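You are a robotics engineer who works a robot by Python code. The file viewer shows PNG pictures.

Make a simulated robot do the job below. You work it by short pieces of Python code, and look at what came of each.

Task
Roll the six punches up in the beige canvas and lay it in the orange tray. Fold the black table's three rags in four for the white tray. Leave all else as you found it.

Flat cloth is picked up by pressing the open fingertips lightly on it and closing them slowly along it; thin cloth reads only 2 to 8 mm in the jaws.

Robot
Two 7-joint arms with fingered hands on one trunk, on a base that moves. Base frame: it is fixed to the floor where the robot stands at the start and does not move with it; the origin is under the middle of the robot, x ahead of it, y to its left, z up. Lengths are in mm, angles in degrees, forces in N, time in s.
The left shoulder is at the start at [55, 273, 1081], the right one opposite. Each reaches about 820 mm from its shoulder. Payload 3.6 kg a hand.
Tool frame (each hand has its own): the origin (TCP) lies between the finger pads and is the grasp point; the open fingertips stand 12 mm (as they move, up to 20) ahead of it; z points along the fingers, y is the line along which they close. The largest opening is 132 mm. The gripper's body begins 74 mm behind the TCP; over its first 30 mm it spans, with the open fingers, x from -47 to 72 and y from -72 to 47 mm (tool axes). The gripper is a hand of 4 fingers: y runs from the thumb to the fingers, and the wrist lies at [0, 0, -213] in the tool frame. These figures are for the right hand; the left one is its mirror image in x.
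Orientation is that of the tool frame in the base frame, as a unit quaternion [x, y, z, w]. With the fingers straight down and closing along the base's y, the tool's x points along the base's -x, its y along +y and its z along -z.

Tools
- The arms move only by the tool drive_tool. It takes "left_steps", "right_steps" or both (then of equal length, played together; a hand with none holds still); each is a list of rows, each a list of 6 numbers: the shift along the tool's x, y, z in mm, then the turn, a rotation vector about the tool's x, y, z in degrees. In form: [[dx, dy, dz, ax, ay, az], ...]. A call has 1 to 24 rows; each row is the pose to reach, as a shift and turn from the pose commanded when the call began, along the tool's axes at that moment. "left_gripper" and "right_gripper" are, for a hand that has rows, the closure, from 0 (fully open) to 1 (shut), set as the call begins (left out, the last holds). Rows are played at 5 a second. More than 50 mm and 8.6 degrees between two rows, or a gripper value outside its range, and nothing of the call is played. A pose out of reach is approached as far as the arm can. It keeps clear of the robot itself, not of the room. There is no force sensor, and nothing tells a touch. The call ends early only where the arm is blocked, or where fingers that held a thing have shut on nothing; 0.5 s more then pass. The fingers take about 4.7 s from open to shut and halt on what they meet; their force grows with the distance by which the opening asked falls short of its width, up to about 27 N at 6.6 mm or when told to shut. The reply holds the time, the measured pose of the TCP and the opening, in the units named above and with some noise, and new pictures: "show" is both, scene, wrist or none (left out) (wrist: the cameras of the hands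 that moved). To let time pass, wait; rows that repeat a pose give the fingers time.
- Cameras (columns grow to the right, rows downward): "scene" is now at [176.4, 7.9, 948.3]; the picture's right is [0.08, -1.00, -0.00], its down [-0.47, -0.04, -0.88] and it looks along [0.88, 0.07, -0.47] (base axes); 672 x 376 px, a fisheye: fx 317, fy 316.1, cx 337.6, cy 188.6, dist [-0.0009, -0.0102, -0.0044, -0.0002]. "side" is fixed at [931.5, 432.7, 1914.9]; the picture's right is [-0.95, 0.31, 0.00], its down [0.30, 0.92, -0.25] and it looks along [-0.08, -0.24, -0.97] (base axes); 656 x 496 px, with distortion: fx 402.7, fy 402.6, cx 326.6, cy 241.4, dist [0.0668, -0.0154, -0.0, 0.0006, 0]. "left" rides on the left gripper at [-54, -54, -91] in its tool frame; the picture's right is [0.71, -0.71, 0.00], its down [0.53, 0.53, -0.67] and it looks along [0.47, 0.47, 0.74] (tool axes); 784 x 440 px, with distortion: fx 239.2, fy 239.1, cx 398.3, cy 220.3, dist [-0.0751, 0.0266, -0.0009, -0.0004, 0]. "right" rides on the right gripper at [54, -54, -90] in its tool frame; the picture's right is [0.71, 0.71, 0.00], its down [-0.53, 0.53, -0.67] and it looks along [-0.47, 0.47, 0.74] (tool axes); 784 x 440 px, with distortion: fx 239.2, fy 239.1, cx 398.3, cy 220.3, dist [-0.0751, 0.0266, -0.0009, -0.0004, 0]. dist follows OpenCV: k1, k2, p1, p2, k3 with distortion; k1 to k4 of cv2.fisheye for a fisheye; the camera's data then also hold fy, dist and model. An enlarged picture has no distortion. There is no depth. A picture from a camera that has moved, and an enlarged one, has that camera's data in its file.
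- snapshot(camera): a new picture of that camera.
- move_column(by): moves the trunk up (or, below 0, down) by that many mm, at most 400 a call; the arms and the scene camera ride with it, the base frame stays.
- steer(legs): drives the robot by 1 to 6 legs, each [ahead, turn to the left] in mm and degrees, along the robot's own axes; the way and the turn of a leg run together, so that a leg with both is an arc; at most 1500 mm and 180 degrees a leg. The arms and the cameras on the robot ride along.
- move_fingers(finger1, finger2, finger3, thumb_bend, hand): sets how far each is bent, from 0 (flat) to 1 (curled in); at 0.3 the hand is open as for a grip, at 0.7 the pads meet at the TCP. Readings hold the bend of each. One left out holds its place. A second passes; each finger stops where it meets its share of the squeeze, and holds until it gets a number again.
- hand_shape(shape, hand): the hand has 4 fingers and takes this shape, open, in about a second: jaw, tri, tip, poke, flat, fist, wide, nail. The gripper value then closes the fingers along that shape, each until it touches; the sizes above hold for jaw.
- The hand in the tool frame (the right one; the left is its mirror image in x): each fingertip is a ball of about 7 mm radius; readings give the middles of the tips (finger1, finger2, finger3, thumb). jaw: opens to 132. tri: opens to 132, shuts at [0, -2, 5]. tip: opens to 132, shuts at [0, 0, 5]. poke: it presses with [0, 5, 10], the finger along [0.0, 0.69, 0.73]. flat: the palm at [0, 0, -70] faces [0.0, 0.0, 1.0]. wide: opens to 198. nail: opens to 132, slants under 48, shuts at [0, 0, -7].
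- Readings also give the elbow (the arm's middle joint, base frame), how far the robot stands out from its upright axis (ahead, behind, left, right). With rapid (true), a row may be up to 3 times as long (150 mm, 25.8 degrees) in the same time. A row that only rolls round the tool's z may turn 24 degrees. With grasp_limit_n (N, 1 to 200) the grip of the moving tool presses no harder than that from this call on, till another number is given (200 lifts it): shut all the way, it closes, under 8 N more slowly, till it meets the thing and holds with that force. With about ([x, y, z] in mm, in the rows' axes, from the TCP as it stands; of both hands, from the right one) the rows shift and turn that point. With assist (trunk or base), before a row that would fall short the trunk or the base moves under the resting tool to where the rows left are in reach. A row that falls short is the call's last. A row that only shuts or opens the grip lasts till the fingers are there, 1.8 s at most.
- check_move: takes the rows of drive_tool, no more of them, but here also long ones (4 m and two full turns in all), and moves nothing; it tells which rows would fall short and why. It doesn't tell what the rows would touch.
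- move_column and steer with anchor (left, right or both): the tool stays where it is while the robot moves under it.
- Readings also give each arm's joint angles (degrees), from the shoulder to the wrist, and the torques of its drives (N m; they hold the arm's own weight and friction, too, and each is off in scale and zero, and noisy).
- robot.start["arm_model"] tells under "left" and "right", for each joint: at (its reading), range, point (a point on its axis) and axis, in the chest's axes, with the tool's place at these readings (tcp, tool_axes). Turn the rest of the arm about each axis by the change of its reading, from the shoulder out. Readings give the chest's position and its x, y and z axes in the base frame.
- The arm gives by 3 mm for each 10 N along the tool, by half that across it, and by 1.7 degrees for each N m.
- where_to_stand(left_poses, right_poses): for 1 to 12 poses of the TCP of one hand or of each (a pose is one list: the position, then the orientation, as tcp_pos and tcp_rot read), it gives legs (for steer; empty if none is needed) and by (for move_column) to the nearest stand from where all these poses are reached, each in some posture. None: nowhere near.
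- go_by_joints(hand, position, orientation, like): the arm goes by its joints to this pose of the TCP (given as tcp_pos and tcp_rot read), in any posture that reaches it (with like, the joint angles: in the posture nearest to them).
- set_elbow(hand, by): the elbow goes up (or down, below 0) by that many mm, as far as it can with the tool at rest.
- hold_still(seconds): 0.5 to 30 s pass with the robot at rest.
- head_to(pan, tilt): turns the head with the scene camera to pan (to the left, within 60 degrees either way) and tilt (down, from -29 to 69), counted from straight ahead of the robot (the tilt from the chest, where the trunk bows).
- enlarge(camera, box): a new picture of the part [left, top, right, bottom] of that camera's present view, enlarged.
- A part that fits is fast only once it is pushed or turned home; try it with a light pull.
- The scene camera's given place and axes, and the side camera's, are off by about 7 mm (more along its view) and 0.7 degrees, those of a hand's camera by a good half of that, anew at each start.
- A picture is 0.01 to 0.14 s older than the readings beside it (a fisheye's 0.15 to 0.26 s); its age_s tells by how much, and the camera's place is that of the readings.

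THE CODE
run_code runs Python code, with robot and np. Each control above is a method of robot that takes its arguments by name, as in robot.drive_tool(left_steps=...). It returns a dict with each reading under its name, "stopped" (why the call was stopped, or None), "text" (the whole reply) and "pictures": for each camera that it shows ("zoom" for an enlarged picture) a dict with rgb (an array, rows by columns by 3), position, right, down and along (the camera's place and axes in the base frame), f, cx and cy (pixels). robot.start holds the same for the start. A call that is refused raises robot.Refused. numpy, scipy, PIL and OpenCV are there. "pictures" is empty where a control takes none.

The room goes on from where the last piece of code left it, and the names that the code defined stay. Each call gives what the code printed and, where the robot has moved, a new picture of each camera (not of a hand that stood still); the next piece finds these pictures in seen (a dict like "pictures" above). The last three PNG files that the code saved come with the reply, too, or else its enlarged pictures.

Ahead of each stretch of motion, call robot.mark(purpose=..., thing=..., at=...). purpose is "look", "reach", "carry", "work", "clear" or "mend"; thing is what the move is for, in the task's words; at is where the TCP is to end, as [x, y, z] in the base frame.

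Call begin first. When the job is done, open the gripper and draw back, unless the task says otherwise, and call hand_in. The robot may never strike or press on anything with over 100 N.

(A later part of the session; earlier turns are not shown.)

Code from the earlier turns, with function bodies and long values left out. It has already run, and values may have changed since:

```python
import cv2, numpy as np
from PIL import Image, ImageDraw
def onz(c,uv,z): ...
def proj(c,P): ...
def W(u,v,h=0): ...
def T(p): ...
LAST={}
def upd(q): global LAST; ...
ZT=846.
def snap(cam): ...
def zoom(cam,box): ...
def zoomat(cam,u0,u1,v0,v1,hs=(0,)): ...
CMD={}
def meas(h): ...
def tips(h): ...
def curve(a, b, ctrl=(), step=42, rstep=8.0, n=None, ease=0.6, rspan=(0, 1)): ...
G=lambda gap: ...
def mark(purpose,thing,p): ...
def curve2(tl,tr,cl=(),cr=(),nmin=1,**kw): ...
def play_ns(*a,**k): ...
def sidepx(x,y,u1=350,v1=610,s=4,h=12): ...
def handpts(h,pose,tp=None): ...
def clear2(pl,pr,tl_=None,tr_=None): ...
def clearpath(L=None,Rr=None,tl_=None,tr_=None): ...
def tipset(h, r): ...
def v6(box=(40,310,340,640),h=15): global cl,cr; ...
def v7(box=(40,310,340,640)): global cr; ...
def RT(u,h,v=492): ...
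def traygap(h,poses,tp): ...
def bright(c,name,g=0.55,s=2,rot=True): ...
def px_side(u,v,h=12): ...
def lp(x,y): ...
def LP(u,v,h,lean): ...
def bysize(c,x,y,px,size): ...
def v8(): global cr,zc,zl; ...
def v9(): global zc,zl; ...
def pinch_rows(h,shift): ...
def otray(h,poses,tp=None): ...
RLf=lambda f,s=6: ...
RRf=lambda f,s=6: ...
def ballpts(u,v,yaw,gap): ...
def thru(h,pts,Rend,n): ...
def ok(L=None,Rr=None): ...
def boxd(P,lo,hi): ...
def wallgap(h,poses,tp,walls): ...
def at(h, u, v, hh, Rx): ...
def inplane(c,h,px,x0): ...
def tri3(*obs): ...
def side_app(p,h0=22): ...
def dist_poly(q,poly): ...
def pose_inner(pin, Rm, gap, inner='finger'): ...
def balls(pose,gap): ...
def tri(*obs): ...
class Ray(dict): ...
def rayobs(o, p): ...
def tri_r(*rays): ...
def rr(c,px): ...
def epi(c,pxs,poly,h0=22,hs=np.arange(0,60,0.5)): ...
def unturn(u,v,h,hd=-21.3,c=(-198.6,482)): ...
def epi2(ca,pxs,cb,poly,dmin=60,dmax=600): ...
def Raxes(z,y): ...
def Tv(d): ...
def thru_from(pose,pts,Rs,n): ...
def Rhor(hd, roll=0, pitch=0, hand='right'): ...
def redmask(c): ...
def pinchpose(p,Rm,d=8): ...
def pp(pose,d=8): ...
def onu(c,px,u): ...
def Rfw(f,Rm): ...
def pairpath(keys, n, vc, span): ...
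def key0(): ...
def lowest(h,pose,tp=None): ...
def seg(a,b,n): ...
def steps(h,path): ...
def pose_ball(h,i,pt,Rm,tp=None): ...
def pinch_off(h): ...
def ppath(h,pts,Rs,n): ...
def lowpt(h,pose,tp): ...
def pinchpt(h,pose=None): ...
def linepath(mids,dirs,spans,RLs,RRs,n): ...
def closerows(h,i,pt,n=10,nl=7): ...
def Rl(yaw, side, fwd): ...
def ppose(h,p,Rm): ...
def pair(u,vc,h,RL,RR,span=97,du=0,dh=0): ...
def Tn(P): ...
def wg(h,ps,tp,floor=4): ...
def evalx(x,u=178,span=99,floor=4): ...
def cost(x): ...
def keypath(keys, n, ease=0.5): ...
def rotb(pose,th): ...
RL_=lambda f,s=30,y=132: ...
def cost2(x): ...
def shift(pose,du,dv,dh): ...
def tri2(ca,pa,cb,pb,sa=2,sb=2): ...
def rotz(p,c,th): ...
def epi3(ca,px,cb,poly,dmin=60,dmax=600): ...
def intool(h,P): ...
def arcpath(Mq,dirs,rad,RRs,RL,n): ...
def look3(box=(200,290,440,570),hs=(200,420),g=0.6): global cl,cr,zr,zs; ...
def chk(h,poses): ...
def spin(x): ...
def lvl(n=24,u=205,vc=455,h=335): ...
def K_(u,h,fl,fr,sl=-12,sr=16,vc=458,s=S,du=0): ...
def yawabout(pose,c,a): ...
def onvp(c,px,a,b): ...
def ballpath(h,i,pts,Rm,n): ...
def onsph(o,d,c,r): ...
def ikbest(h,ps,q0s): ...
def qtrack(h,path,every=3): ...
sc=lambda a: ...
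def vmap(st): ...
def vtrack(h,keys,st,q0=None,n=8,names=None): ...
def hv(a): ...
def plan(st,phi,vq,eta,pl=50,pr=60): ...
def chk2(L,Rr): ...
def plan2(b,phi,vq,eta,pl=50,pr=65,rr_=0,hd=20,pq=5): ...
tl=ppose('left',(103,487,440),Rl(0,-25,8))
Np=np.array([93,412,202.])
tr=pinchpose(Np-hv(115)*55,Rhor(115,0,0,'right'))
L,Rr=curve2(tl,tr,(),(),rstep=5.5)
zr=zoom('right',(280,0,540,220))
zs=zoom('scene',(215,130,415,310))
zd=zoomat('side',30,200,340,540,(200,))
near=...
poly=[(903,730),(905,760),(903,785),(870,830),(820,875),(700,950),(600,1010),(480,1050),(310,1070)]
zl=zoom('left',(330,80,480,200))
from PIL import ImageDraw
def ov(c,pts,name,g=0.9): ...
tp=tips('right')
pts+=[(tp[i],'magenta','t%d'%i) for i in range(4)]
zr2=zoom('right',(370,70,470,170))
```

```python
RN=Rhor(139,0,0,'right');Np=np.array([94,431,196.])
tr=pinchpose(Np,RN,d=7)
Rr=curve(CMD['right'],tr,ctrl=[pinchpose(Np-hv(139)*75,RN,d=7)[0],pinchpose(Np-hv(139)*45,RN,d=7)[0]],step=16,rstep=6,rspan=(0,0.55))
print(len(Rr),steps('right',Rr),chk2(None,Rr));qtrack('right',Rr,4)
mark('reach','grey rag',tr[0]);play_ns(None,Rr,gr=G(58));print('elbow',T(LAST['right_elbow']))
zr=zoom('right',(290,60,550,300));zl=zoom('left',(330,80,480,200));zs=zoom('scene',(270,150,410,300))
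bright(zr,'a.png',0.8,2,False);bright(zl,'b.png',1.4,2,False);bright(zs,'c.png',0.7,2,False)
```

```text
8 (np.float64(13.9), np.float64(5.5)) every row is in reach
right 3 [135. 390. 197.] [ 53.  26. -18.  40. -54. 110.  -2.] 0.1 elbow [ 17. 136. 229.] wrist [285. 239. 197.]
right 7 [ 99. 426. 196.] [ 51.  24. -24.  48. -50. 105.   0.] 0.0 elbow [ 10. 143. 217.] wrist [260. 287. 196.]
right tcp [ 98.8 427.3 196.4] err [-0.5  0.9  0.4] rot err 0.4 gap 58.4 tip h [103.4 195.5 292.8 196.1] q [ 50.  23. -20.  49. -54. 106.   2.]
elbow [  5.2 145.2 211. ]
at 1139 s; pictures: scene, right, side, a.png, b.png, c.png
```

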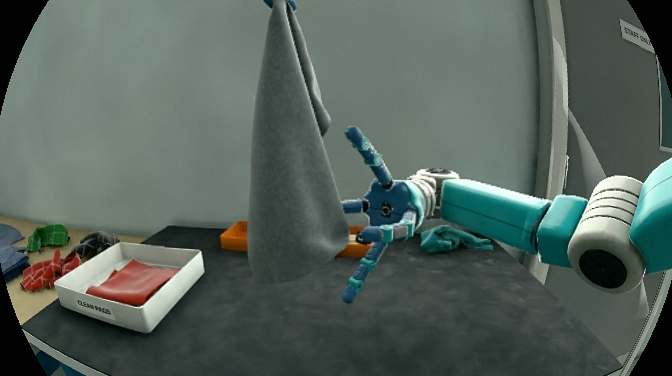

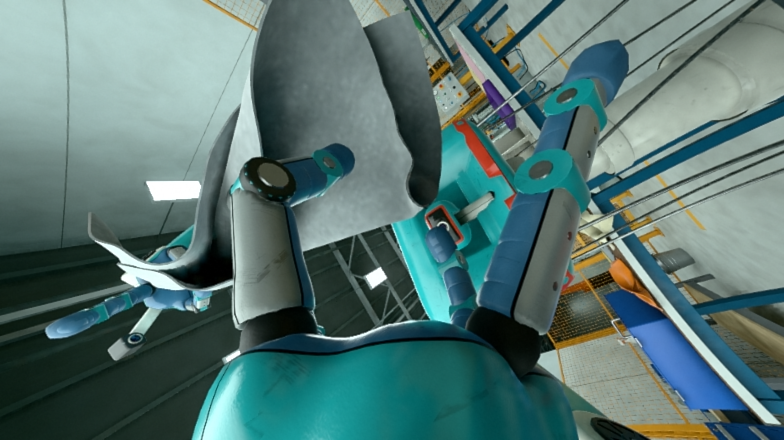

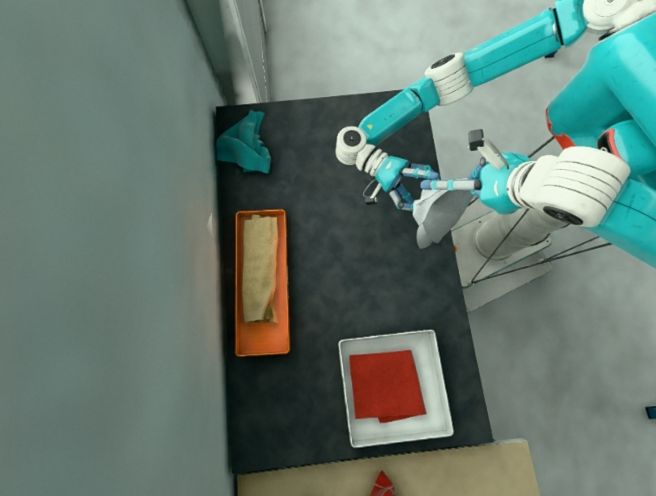

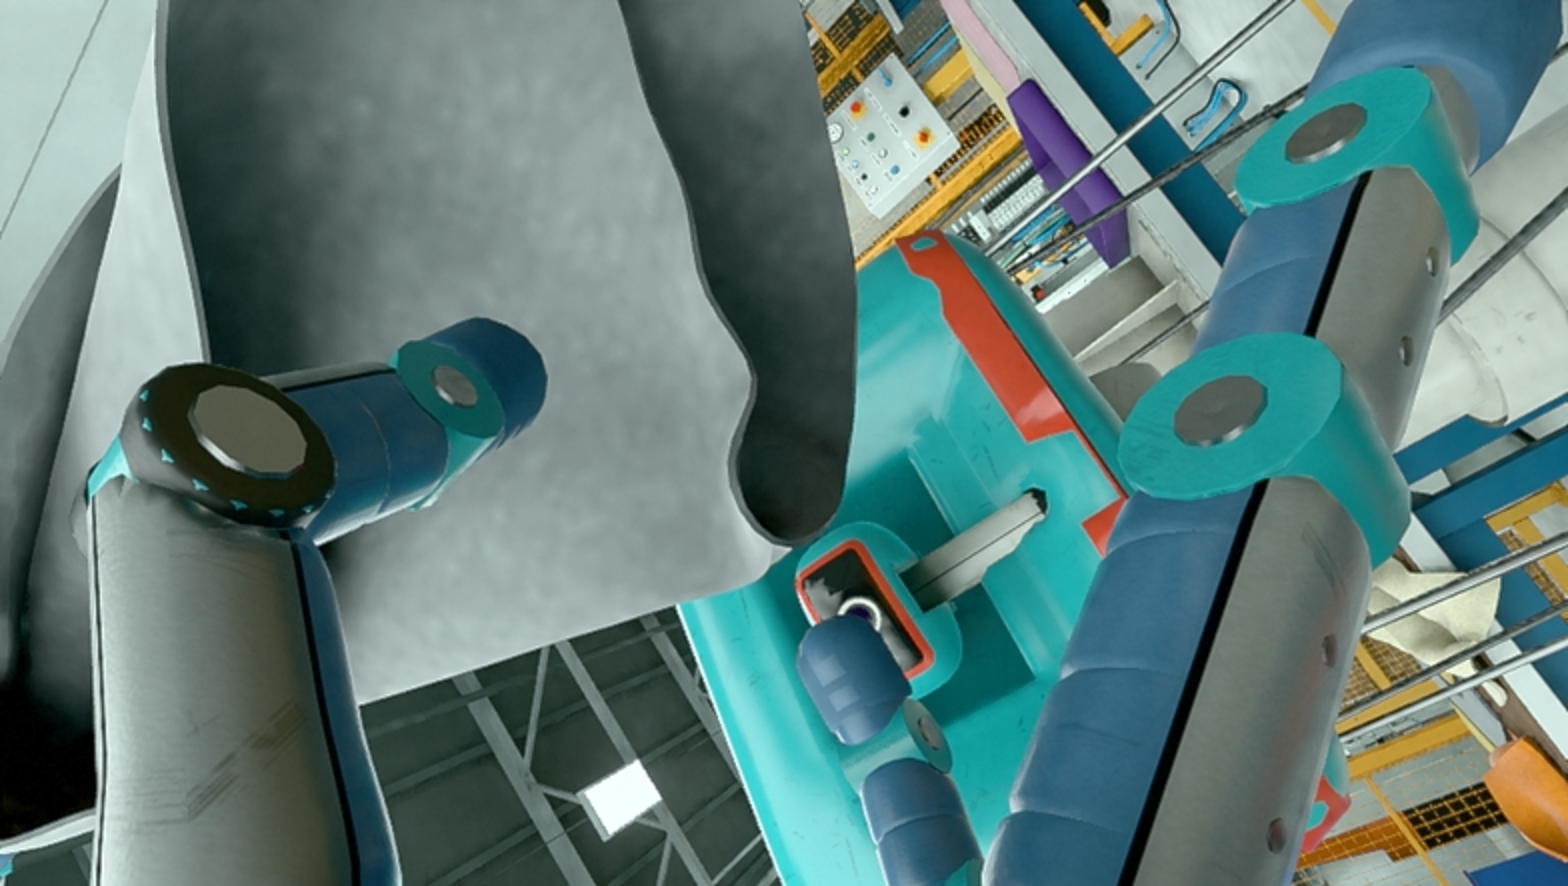

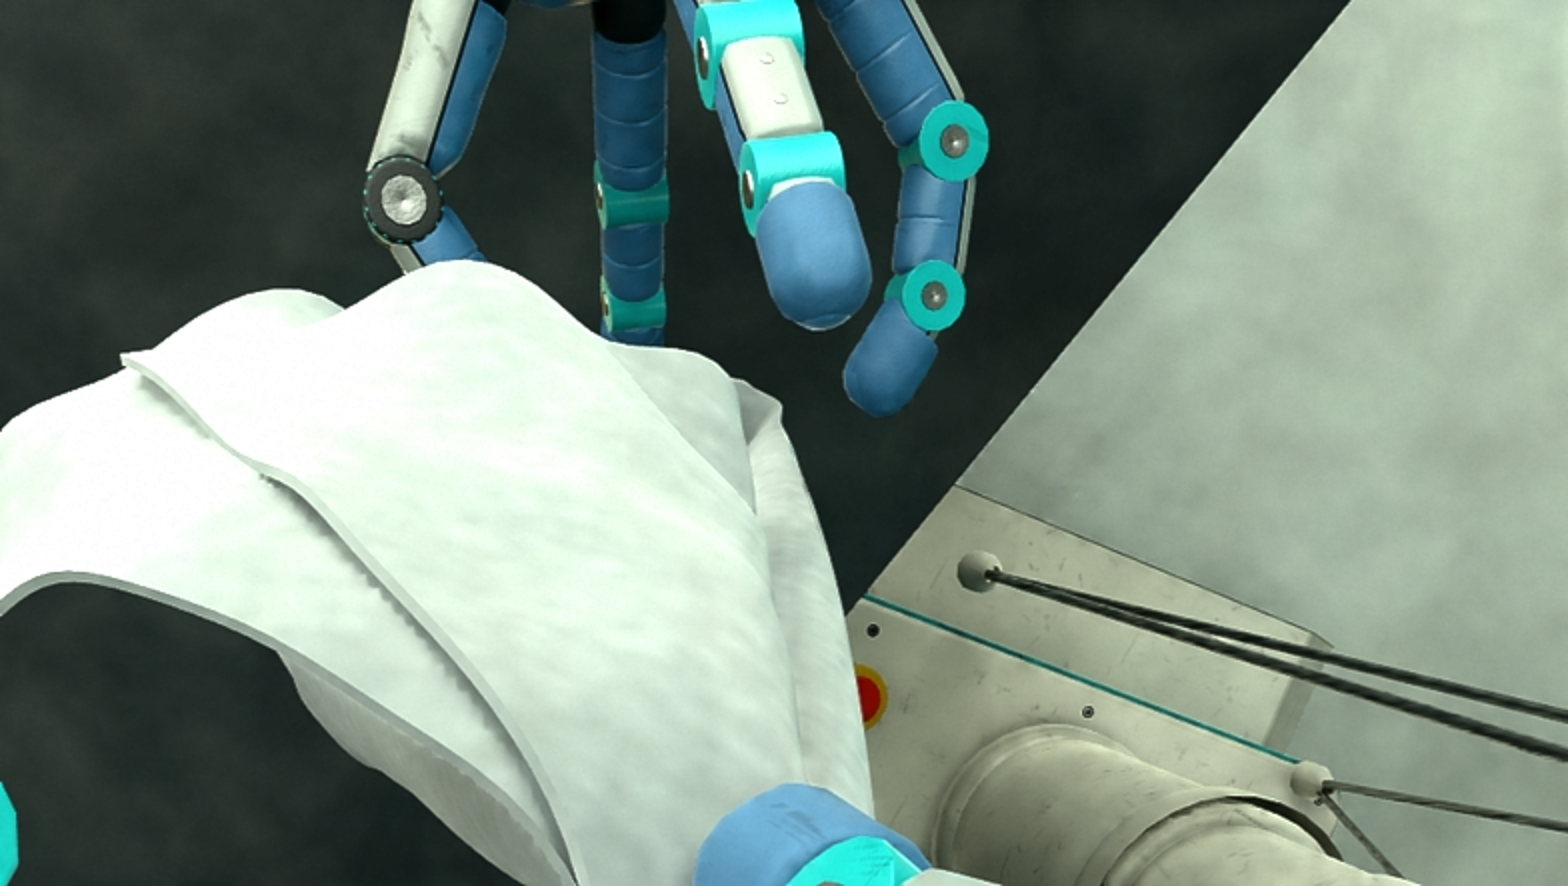

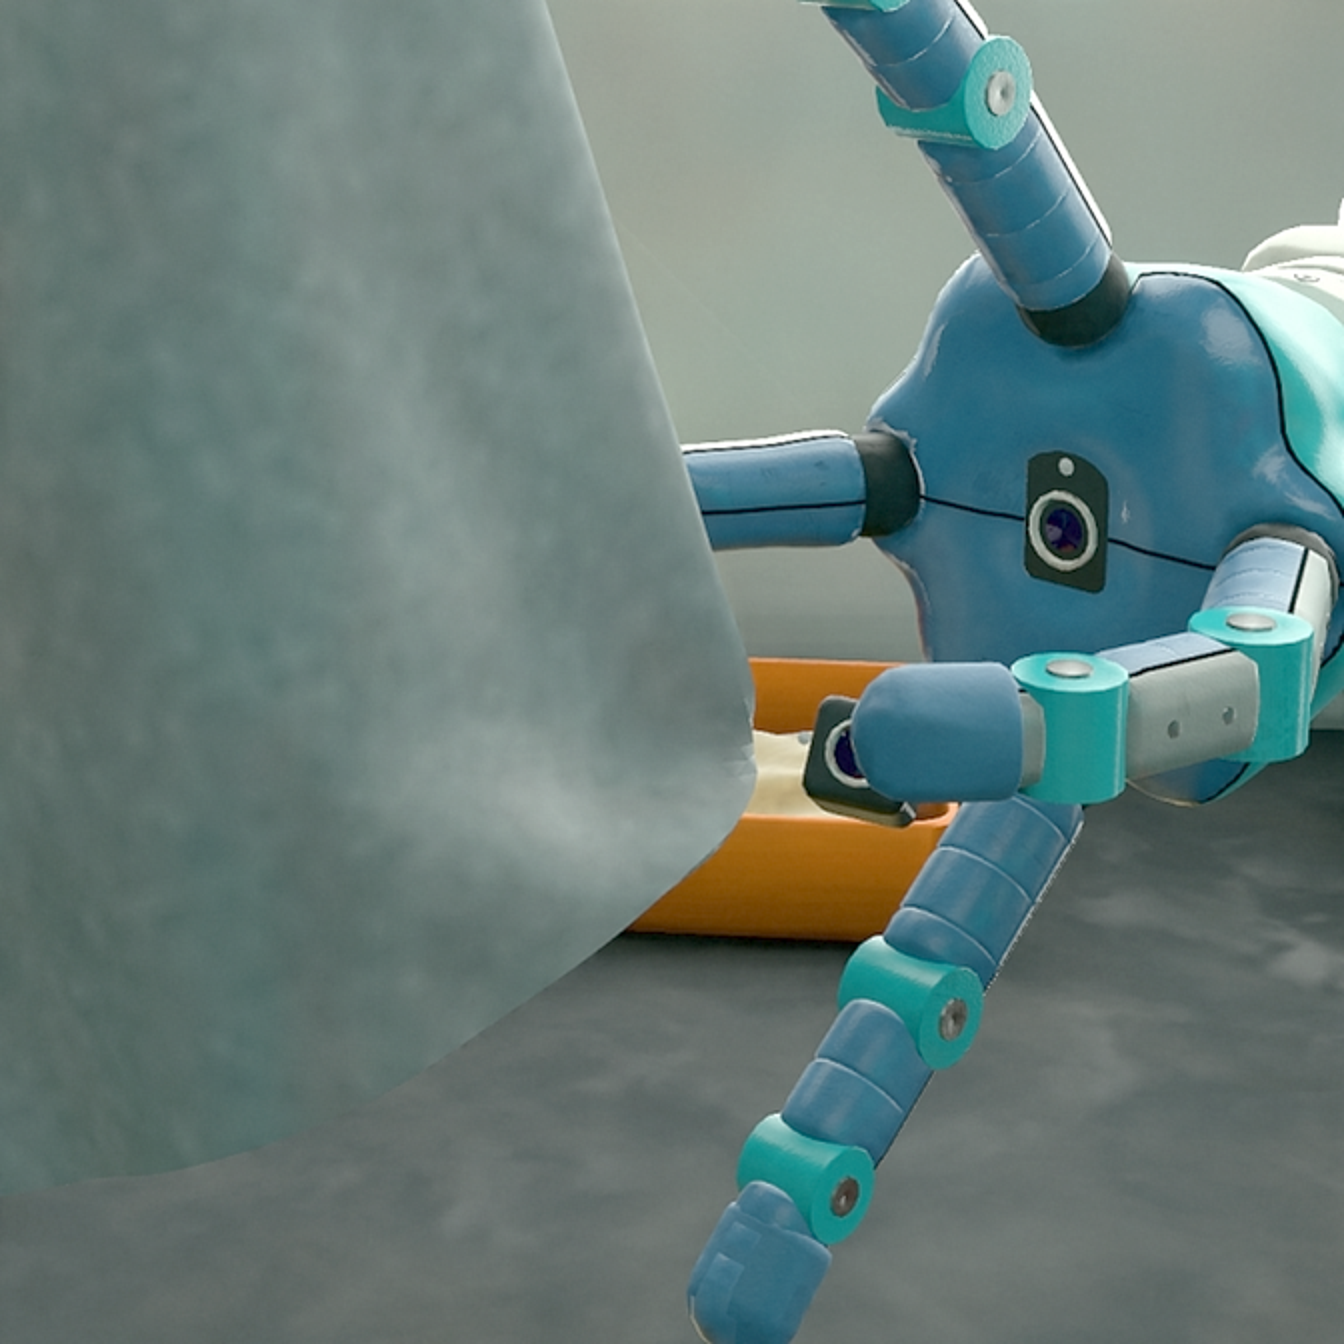

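```python
p,Rm=meas('right')
tool=lambda X:Rm.inv().apply(W(*X)-p).round(1)
for nm,a,b in [('kink',(700,335),(752,378)),('farcorner',(620,460),(735,465)),('nearcorner',(865,595),(830,525)),('bulge',(655,675),(762,578)),('wig',(640,170),(700,270))]:
    X,e=tri2(zr2,a,zr,b);print(nm,X,e,tool(X))
hem_new=[(620,0),(645,100),(685,185),(700,270),(730,330),(752,378),(735,465),(750,515),(790,545),(830,525),(848,470),(857,330),(850,240),(825,120),(800,0)]
for px in [(625,0),(643,90),(640,170),(700,335),(620,460),(660,530),(750,575),(865,595),(930,500),(983,340),(975,200),(940,0)]:
    o,d=rr(zr2,(px[0]/2,px[1]/2)); ts=np.arange(130,300,0.5); P=o+ts[:,None]*d; qq=2*proj(zr,P)
    e=np.array([dist_poly(x,np.array(hem_new,float)) for x in qq]); idx=[i for i in range(1,len(e)-1) if e[i]<=e[i-1] and e[i]<e[i+1] and e[i]<12]
    print(px,[(T(P[i]).round(0).tolist(),tool(T(P[i])).round(0).tolist(),round(e[i])) for i in idx])
print(LAST['right_fingertips'])
```

```text
kink [ 87.5 447.8 179.2] [0.3, 0.3] [17.2 -7.9 22.1]
farcorner [ 91.7 438.1 188.4] [1.2, 1.2] [ 8.  -3.4 12.5]
nearcorner [ 75.  424.1 183.4] [2.3, 2.3] [13.  18.1 15.8]
bulge [ 85.5 422.7 197.1] [0.7, 0.7] [-0.7 12.2  7. ]
wig [ 92.  463.8 175.4] [0.5, 0.5] [ 21.  -22.9  29.3]
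(625, 0) [([131.0, 421.0, 162.0], [34.0, -16.0, -28.0], 1), ([101.0, 469.0, 168.0], [29.0, -33.0, 26.0], 0)]
(643, 90) [([126.0, 420.0, 165.0], [32.0, -13.0, -25.0], 1), ([95.0, 468.0, 172.0], [25.0, -28.0, 30.0], 0)]
(640, 170) [([123.0, 419.0, 168.0], [28.0, -10.0, -24.0], 1), ([105.0, 445.0, 173.0], [24.0, -18.0, 7.0], 0)]
(700, 335) [([110.0, 420.0, 174.0], [23.0, -2.0, -13.0], 1), ([88.0, 447.0, 179.0], [17.0, -8.0, 21.0], 0)]
(620, 460) [([100.0, 429.0, 187.0], [10.0, -2.0, 0.0], 5)]
(660, 530) [([91.0, 430.0, 190.0], [7.0, 3.0, 8.0], 0), ([88.0, 433.0, 190.0], [6.0, 3.0, 11.0], 0)]
(750, 575) [([86.0, 424.0, 186.0], [10.0, 11.0, 8.0], 0), ([59.0, 452.0, 194.0], [2.0, 8.0, 46.0], 0)]
(865, 595) [([69.0, 429.0, 183.0], [14.0, 18.0, 24.0], 0)]
(930, 500) [([59.0, 442.0, 175.0], [21.0, 15.0, 39.0], 0)]
(983, 340) [([50.0, 462.0, 164.0], [32.0, 6.0, 60.0], 0)]
(975, 200) [([53.0, 475.0, 157.0], [39.0, -5.0, 66.0], 0)]
(940, 0) [([63.0, 488.0, 149.0], [47.0, -22.0, 68.0], 0)]
[[93.0, 0.1, -7.2], [0.9, 35.8, 4.9], [-96.4, 0.4, -9.5], [0.3, -35.7, 5.2]]
at 1139 s; pictures: none, as the robot has not moved
```

```python
cr=snap('right');zd=zoomat('side',30,200,380,560,(150,));bright(zd,'a.png',0.8,2,False)
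zr3=zoom('right',(230,0,470,130));bright(zr3,'b.png',0.8,2,False)
zl3=zoom('left',(270,90,430,230));bright(zl3,'c.png',1.3,2,False)
for px in [(752,378),(700,270),(685,185),(645,100),(620,0)]:
    o,d=rr(zr,(px[0]/2,px[1]/2));print(px,[(T(o+d*t).round(0).tolist(),round(np.linalg.norm(o+d*t-W(*pinchpt('left'))))) for t in (110,125,140,155,170)])
```

```text
(752, 378) [([107.0, 441.0, 173.0], 271), ([93.0, 446.0, 177.0], 266), ([79.0, 450.0, 181.0], 262), ([66.0, 455.0, 186.0], 259), ([52.0, 460.0, 190.0], 256)]
(700, 270) [([111.0, 454.0, 169.0], 273), ([98.0, 461.0, 173.0], 268), ([85.0, 467.0, 177.0], 264), ([72.0, 474.0, 181.0], 261), ([59.0, 480.0, 185.0], 259)]
(685, 185) [([114.0, 462.0, 164.0], 277), ([101.0, 469.0, 167.0], 273), ([88.0, 477.0, 171.0], 270), ([76.0, 484.0, 174.0], 268), ([63.0, 492.0, 177.0], 266)]
(645, 100) [([118.0, 470.0, 161.0], 280), ([106.0, 479.0, 164.0], 276), ([94.0, 487.0, 167.0], 273), ([82.0, 496.0, 170.0], 271), ([70.0, 504.0, 173.0], 270)]
(620, 0) [([122.0, 477.0, 157.0], 284), ([111.0, 486.0, 159.0], 281), ([100.0, 496.0, 161.0], 279), ([88.0, 505.0, 163.0], 278), ([77.0, 515.0, 165.0], 277)]
at 1139 s; pictures: a.png, b.png, c.png
```

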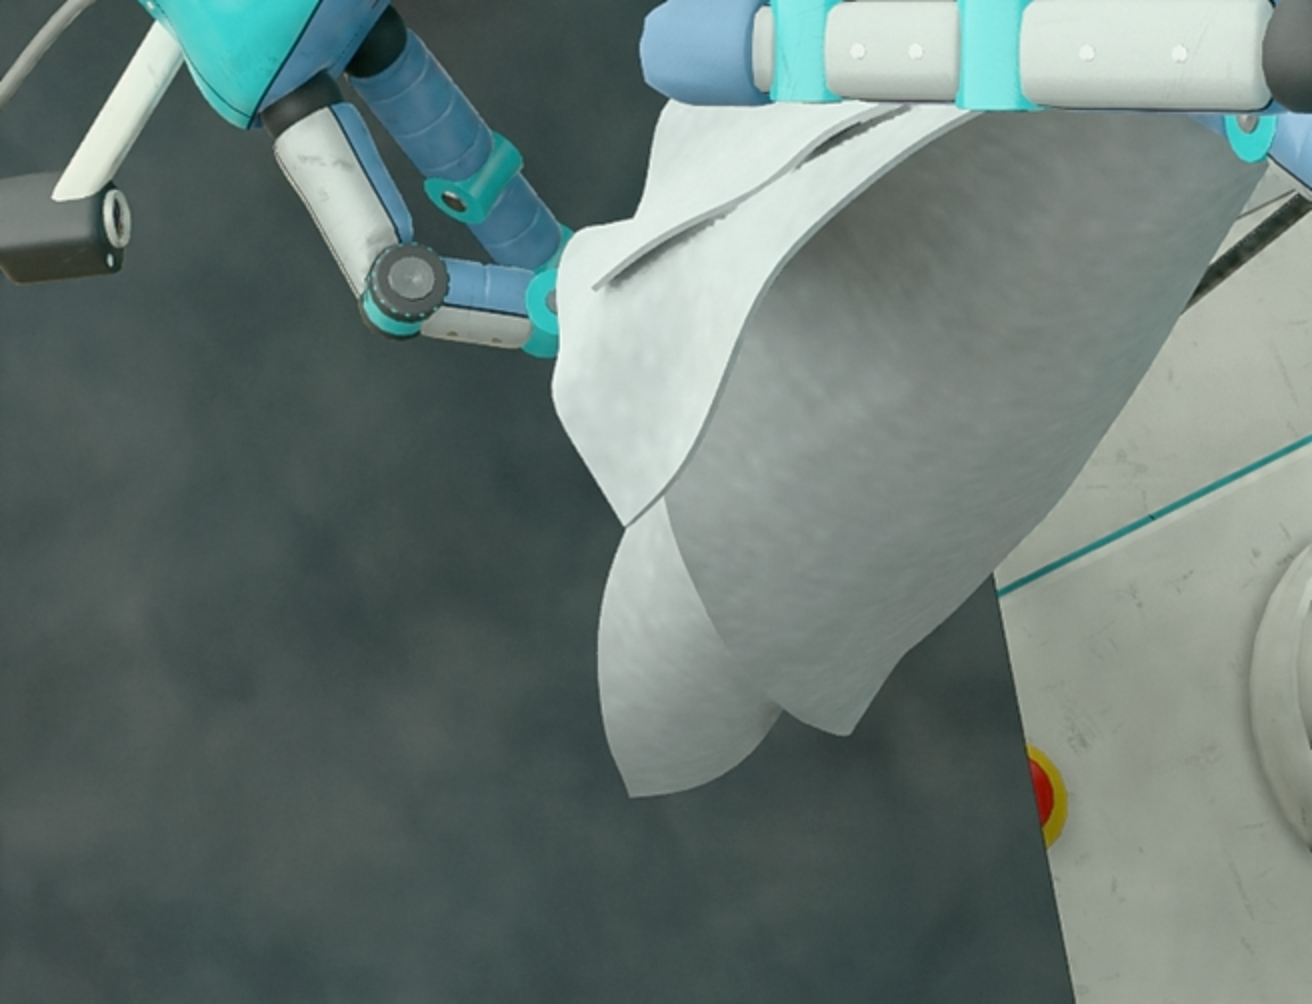

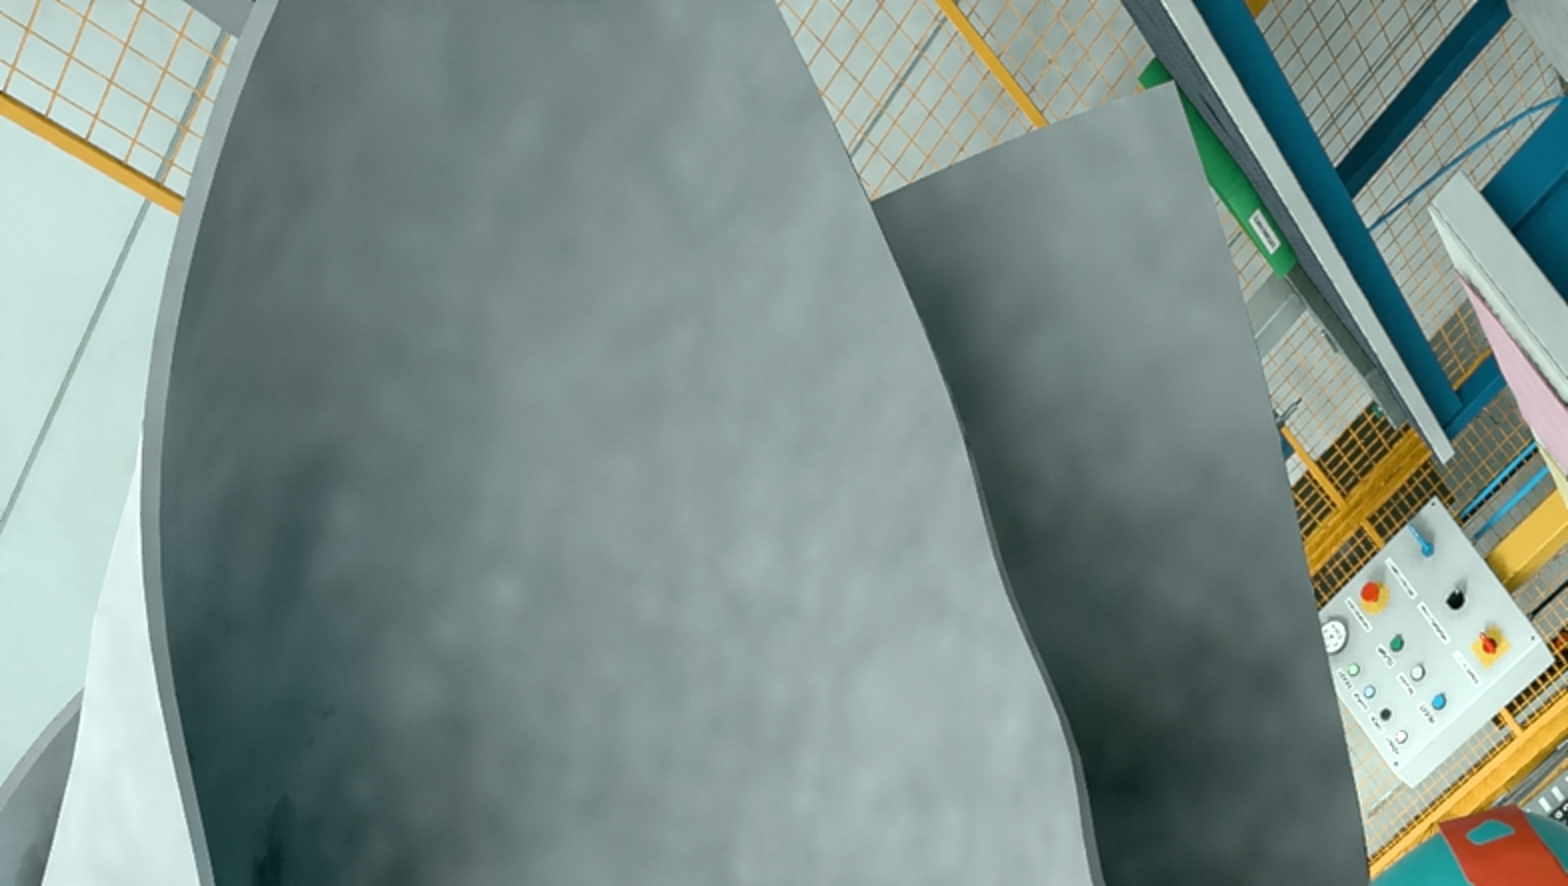

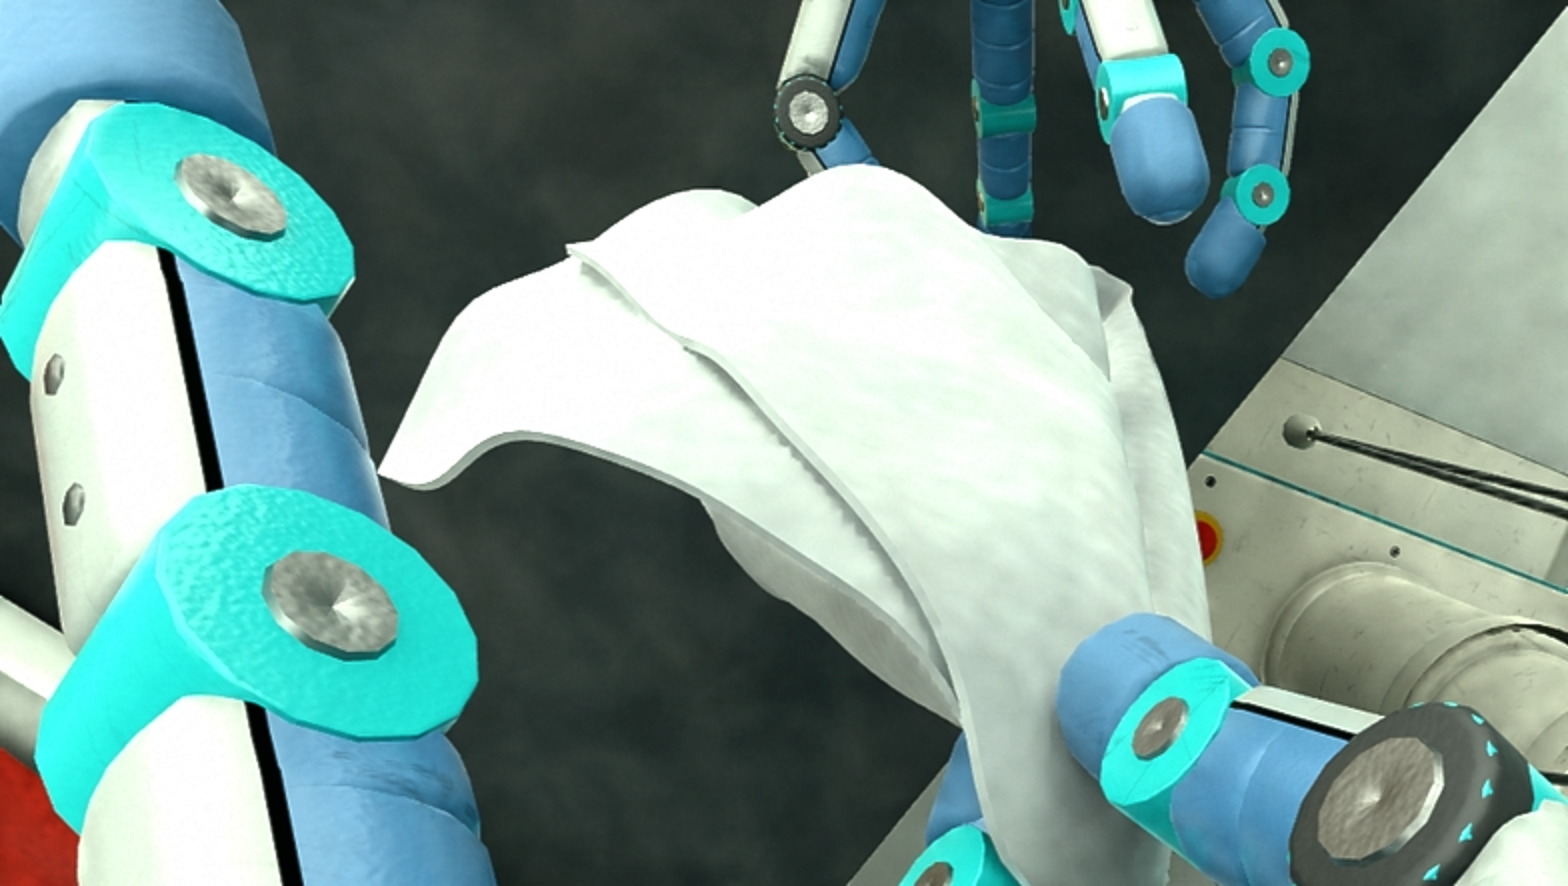

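```python
Mp=W(*pinchpt('left'))
def sph2(c,px,r):
    o,d=rr(c,(px[0]/2,px[1]/2)); b=d@(o-Mp); D=b*b-((o-Mp)@(o-Mp)-r*r); return T(o+d*(-b+np.sqrt(max(D,0))))
for nm,px in [('P1?',(848,735)),('P2',(630,797)),('h1',(700,785)),('h2',(750,750)),('h3',(780,710))]:
    print(nm,[T(onz(zd,(px[0]/2,px[1]/2),ZT+h)).round(0).tolist() for h in (135,150)],sph2(zd,px,305),sph2(zd,px,290))
print('P1 proj',2*proj(zd,W(77,515,135)))
print('Q1',tri2(zd,(595,289),zl3,(568,246)));print('Q2',tri2(zd,(626,526),zl3,(379,472)))
print('Q1r',tri2(cr,(238,525),zl3,(568,246)));print('Q2r',tri2(cr,(178,424),zl3,(379,472)))
```

```text
P1? [[79.0, 521.0, 135.0], [84.0, 524.0, 150.0]] [ 80.2 521.2 137.8] [ 85.  524.5 153. ]
P2 [[125.0, 529.0, 135.0], [129.0, 532.0, 150.0]] [125.8 529.4 138.8] [130.1 532.7 154.9]
h1 [[110.0, 528.0, 135.0], [115.0, 531.0, 150.0]] [111.3 528.3 137.9] [115.8 531.5 153.7]
h2 [[99.0, 522.0, 135.0], [104.0, 525.0, 150.0]] [ 99.9 522.  137. ] [104.5 525.4 152.6]
h3 [[92.0, 514.0, 135.0], [97.0, 517.0, 150.0]] [ 92.4 514.4 136.4] [ 97.  517.8 151.7]
P1 proj [853.5 706.2]
Q1 (array([170.7, 487. , 335.9]), [0.0, 0.0])
Q2 (array([172.6, 527.5, 338.6]), [0.3, 0.3])
Q1r (array([172.7, 487.5, 323.5]), [0.4, 0.4])
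Q2r (array([173.3, 528.6, 334.6]), [0.3, 0.3])
at 1139 s; pictures: none, as the robot has not moved
```

```python
p,Rm=CMD['right'];t1=(p+Rm.apply([-1,4,17]),Rm)
mark('reach','grey rag',t1[0])
play_ns(None,seg(CMD['right'],t1,3),quiet=True)
play_ns(None,[t1]*4,gr=1)
print(pinchpt('right'),np.linalg.norm(pinchpt('right')-pinchpt('left')))
zr=zoom('right',(290,60,550,300));bright(zr,'a.png',0.8,2,False)
```

```text
right tcp [ 84.1 434.9 197.3] err [0.3 0.4 0.3] rot err 0.1 gap 0.0 tip h [114.3 196.5 274.4 197. ] q [ 48.  23. -20.  54. -53. 104.   4.]
[ 76.3 436.1 196.5] 250.2351171403176
at 1144 s; pictures: scene, right, side, a.png
```

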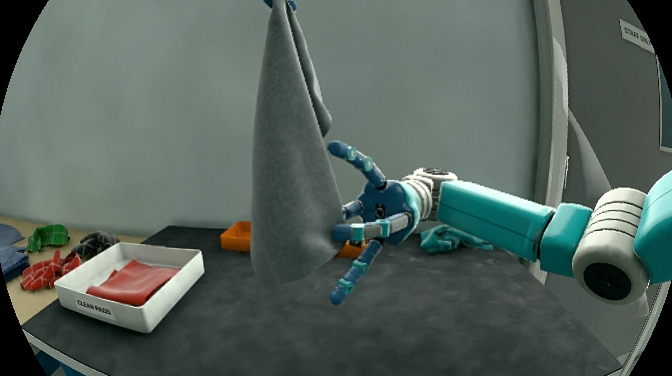

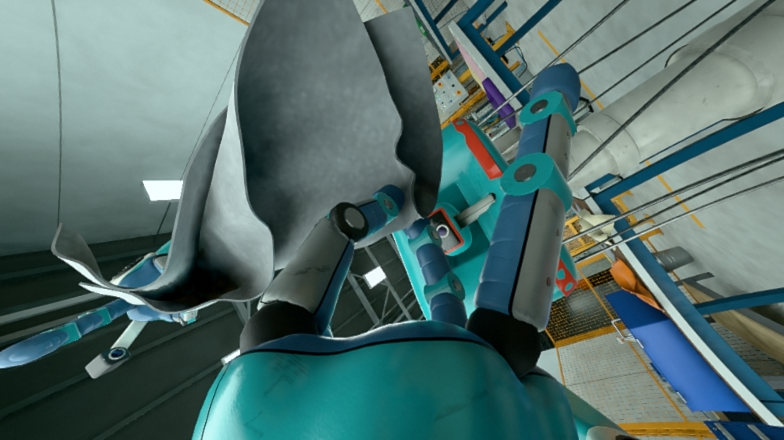

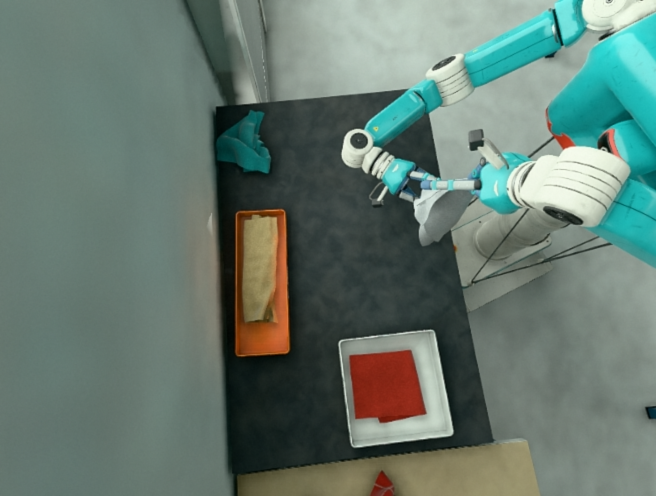

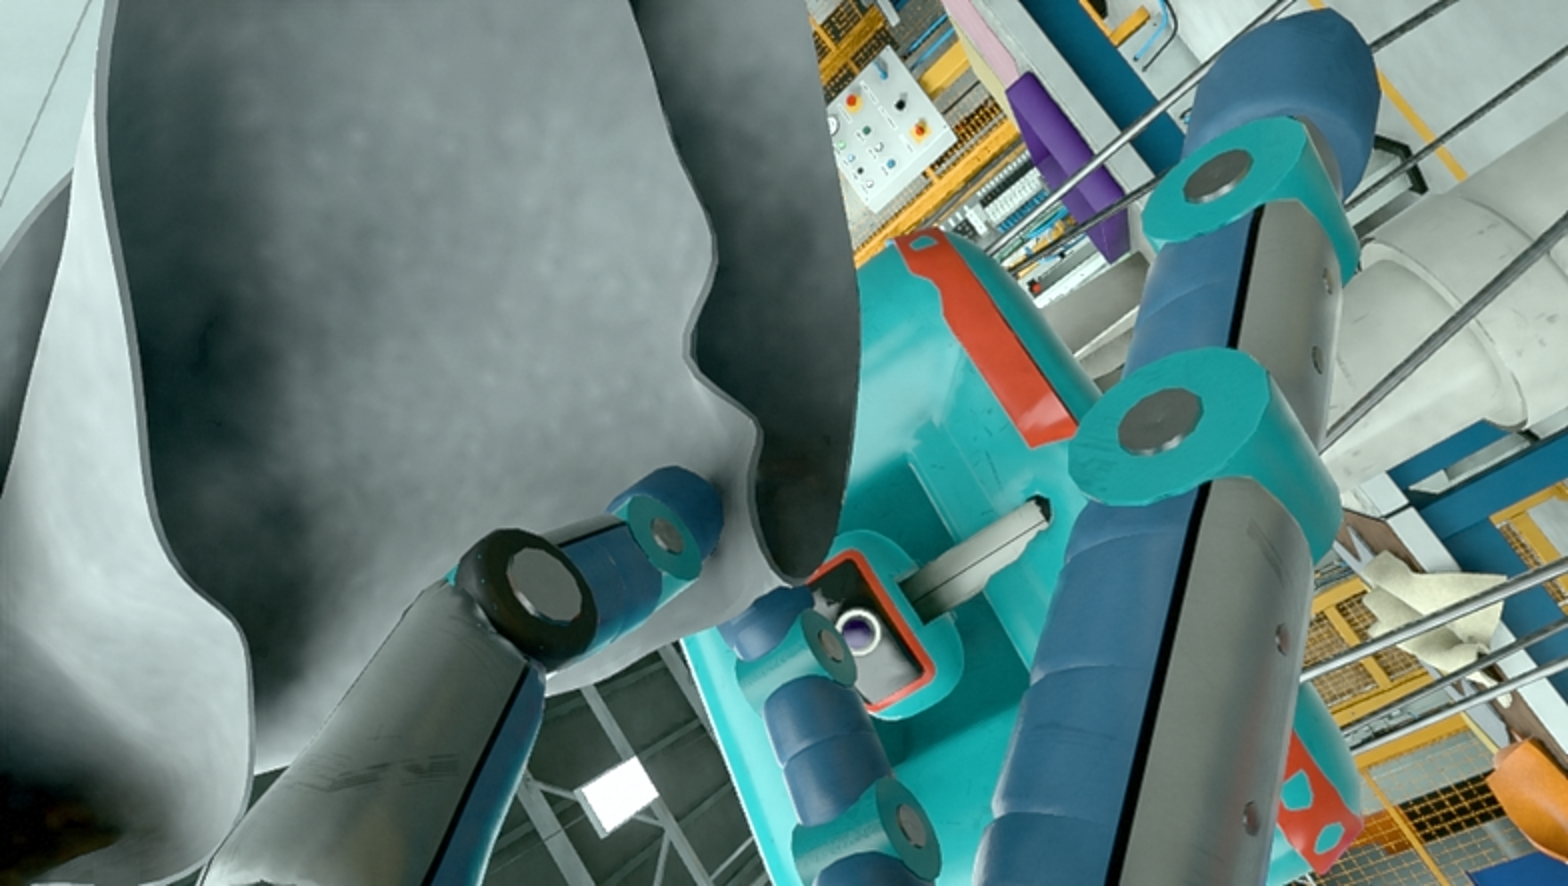

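```python
phi=46;dl=hv(phi);df=hv(phi-90);Qc=np.array([-40,390,0.])
M0=Qc-dl*8+df*14+[0,0,165];N0=M0+df*251;print(M0,N0)
RLa=Rhor(phi-90,0,50,'left');RRa=Rhor(phi+90,0,60,'right')
L,Rr=linepath([(88,412,305),(72,345,258),(M0+N0)/2],[(-0.25,0.45,0.86),(-0.55,0.62,0.55),-df],[247,249,251],[Rl(45,-28,12),Rl(92,-31,20),RLa],[Rhor(132,0,14,'right'),Rhor(131,0,36,'right'),RRa],24)
print(steps('left',L),steps('right',Rr),chk2(L,Rr));print(clearpath(L,Rr));qtrack('right',Rr,6);qtrack('left',L,6)
print([pinchpt('right',x).round(0).tolist() for x in Rr[::4]])
```

```text
[-35.5 374.5 165. ] [145.1 200.2 165. ]
(np.float64(18.3), np.float64(8.3)) (np.float64(15.8), np.float64(3.2)) every row is in reach
[157, 157, 158, 158, 159, 159, 161, 161, 162, 162, 162, 163, 163, 159, 153, 148, 142, 136, 131, 127, 123, 119, 117, 115]
right 5 [125. 358. 201.] [ 46.  36. -19.  62. -58. 103.   7.] 0.2 elbow [  7.  74. 221.] wrist [264. 205. 250.]
right 11 [145. 279. 196.] [ 46.  47. -20.  69. -65. 106.   7.] 0.2 elbow [  9.  20. 255.] wrist [264. 144. 309.]
right 17 [151. 226. 182.] [ 45.  55. -22.  76. -74. 108.   4.] 0.2 elbow [  2. -14. 276.] wrist [249. 123. 341.]
right 23 [150. 201. 171.] [ 44.  59. -24.  84. -80. 107.   3.] 0.1 elbow [ -5. -33. 286.] wrist [227. 127. 355.]
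left 5 [ 57. 473. 420.] [120.  34. -85.  74. -45.  68.  -8.] 0.1 elbow [-203.  753.  565.] wrist [ 19. 572. 604.]
left 11 [  9. 435. 352.] [126.  39. -98. 100. -46.  38.  40.] 0.1 elbow [-227.  762.  590.] wrist [-48. 544. 526.]
left 17 [-25. 402. 255.] [ 143.   22. -124.  115.  -44.   -2.   82.] 0.1 elbow [-239.  649.  636.] wrist [-107.  508.  421.]
left 23 [-40. 378. 172.] [ 148.    1. -131.  116.  -21.  -23.   95.] 0.0 elbow [-231.  539.  601.] wrist [-138.  473.  335.]
[[82.0, 426.0, 196.0], [111.0, 374.0, 198.0], [132.0, 319.0, 198.0], [140.0, 270.0, 190.0], [145.0, 234.0, 179.0], [146.0, 211.0, 170.0]]
at 1144 s; pictures: scene, side
```

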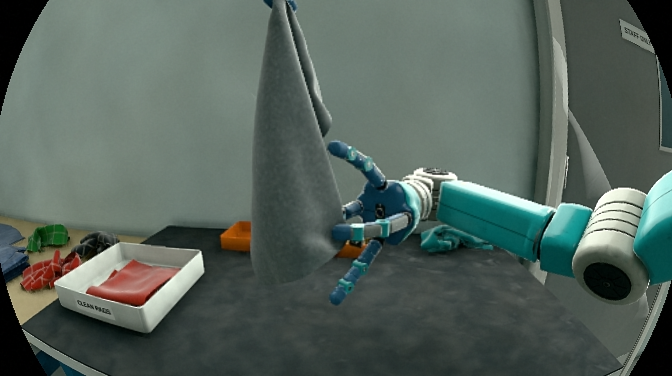

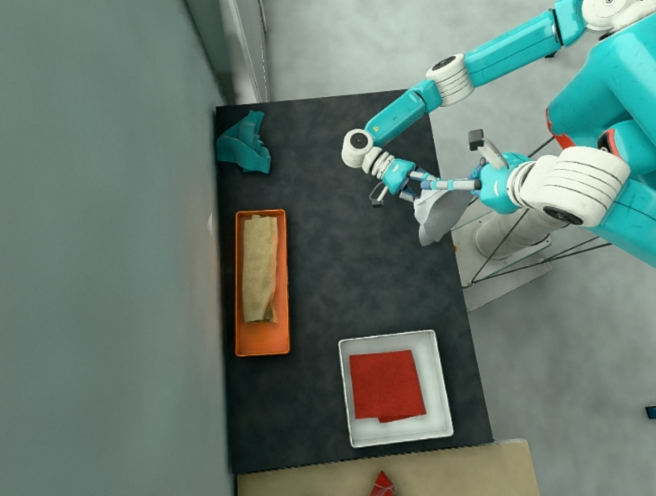

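```python
mark('work','grey rag',Rr[-1][0]);play_ns(L,Rr);print(pinchpt('left'),pinchpt('right'),T(LAST['left_elbow']),T(LAST['right_elbow']))
upd(robot.head_to(pan=-32,tilt=34))
zs=zoomat('scene',-60,170,180,400,(0,190));bright(zs,'a.png',0.7,2,False)
zd=zoomat('side',-80,200,160,420,(0,170));bright(zd,'b.png',0.8,2,False)
```

```text
left tcp [-40.8 378.1 172.2] err [-1.3 -0.1  0.7] rot err 0.1 gap 0.0 tip h [117.6 164.4 217.9 167. ] q [  77.   19.  -73.  118. -132.   68.  142.]
right tcp [149.9 201.2 171.4] err [0.2 0.4 0.3] rot err 0.3 gap 0.0 tip h [130.8 165.2 204.6 165.4] q [ 47.  65. -34.  84. -74. 100.   2.]
[-35.5 374.5 165. ] [145.1 200.2 165. ] [-162.4  761.   318. ] [ -4.8 -44.8 314. ]
at 1152 s; pictures: scene, right, left, side, a.png, b.png
```

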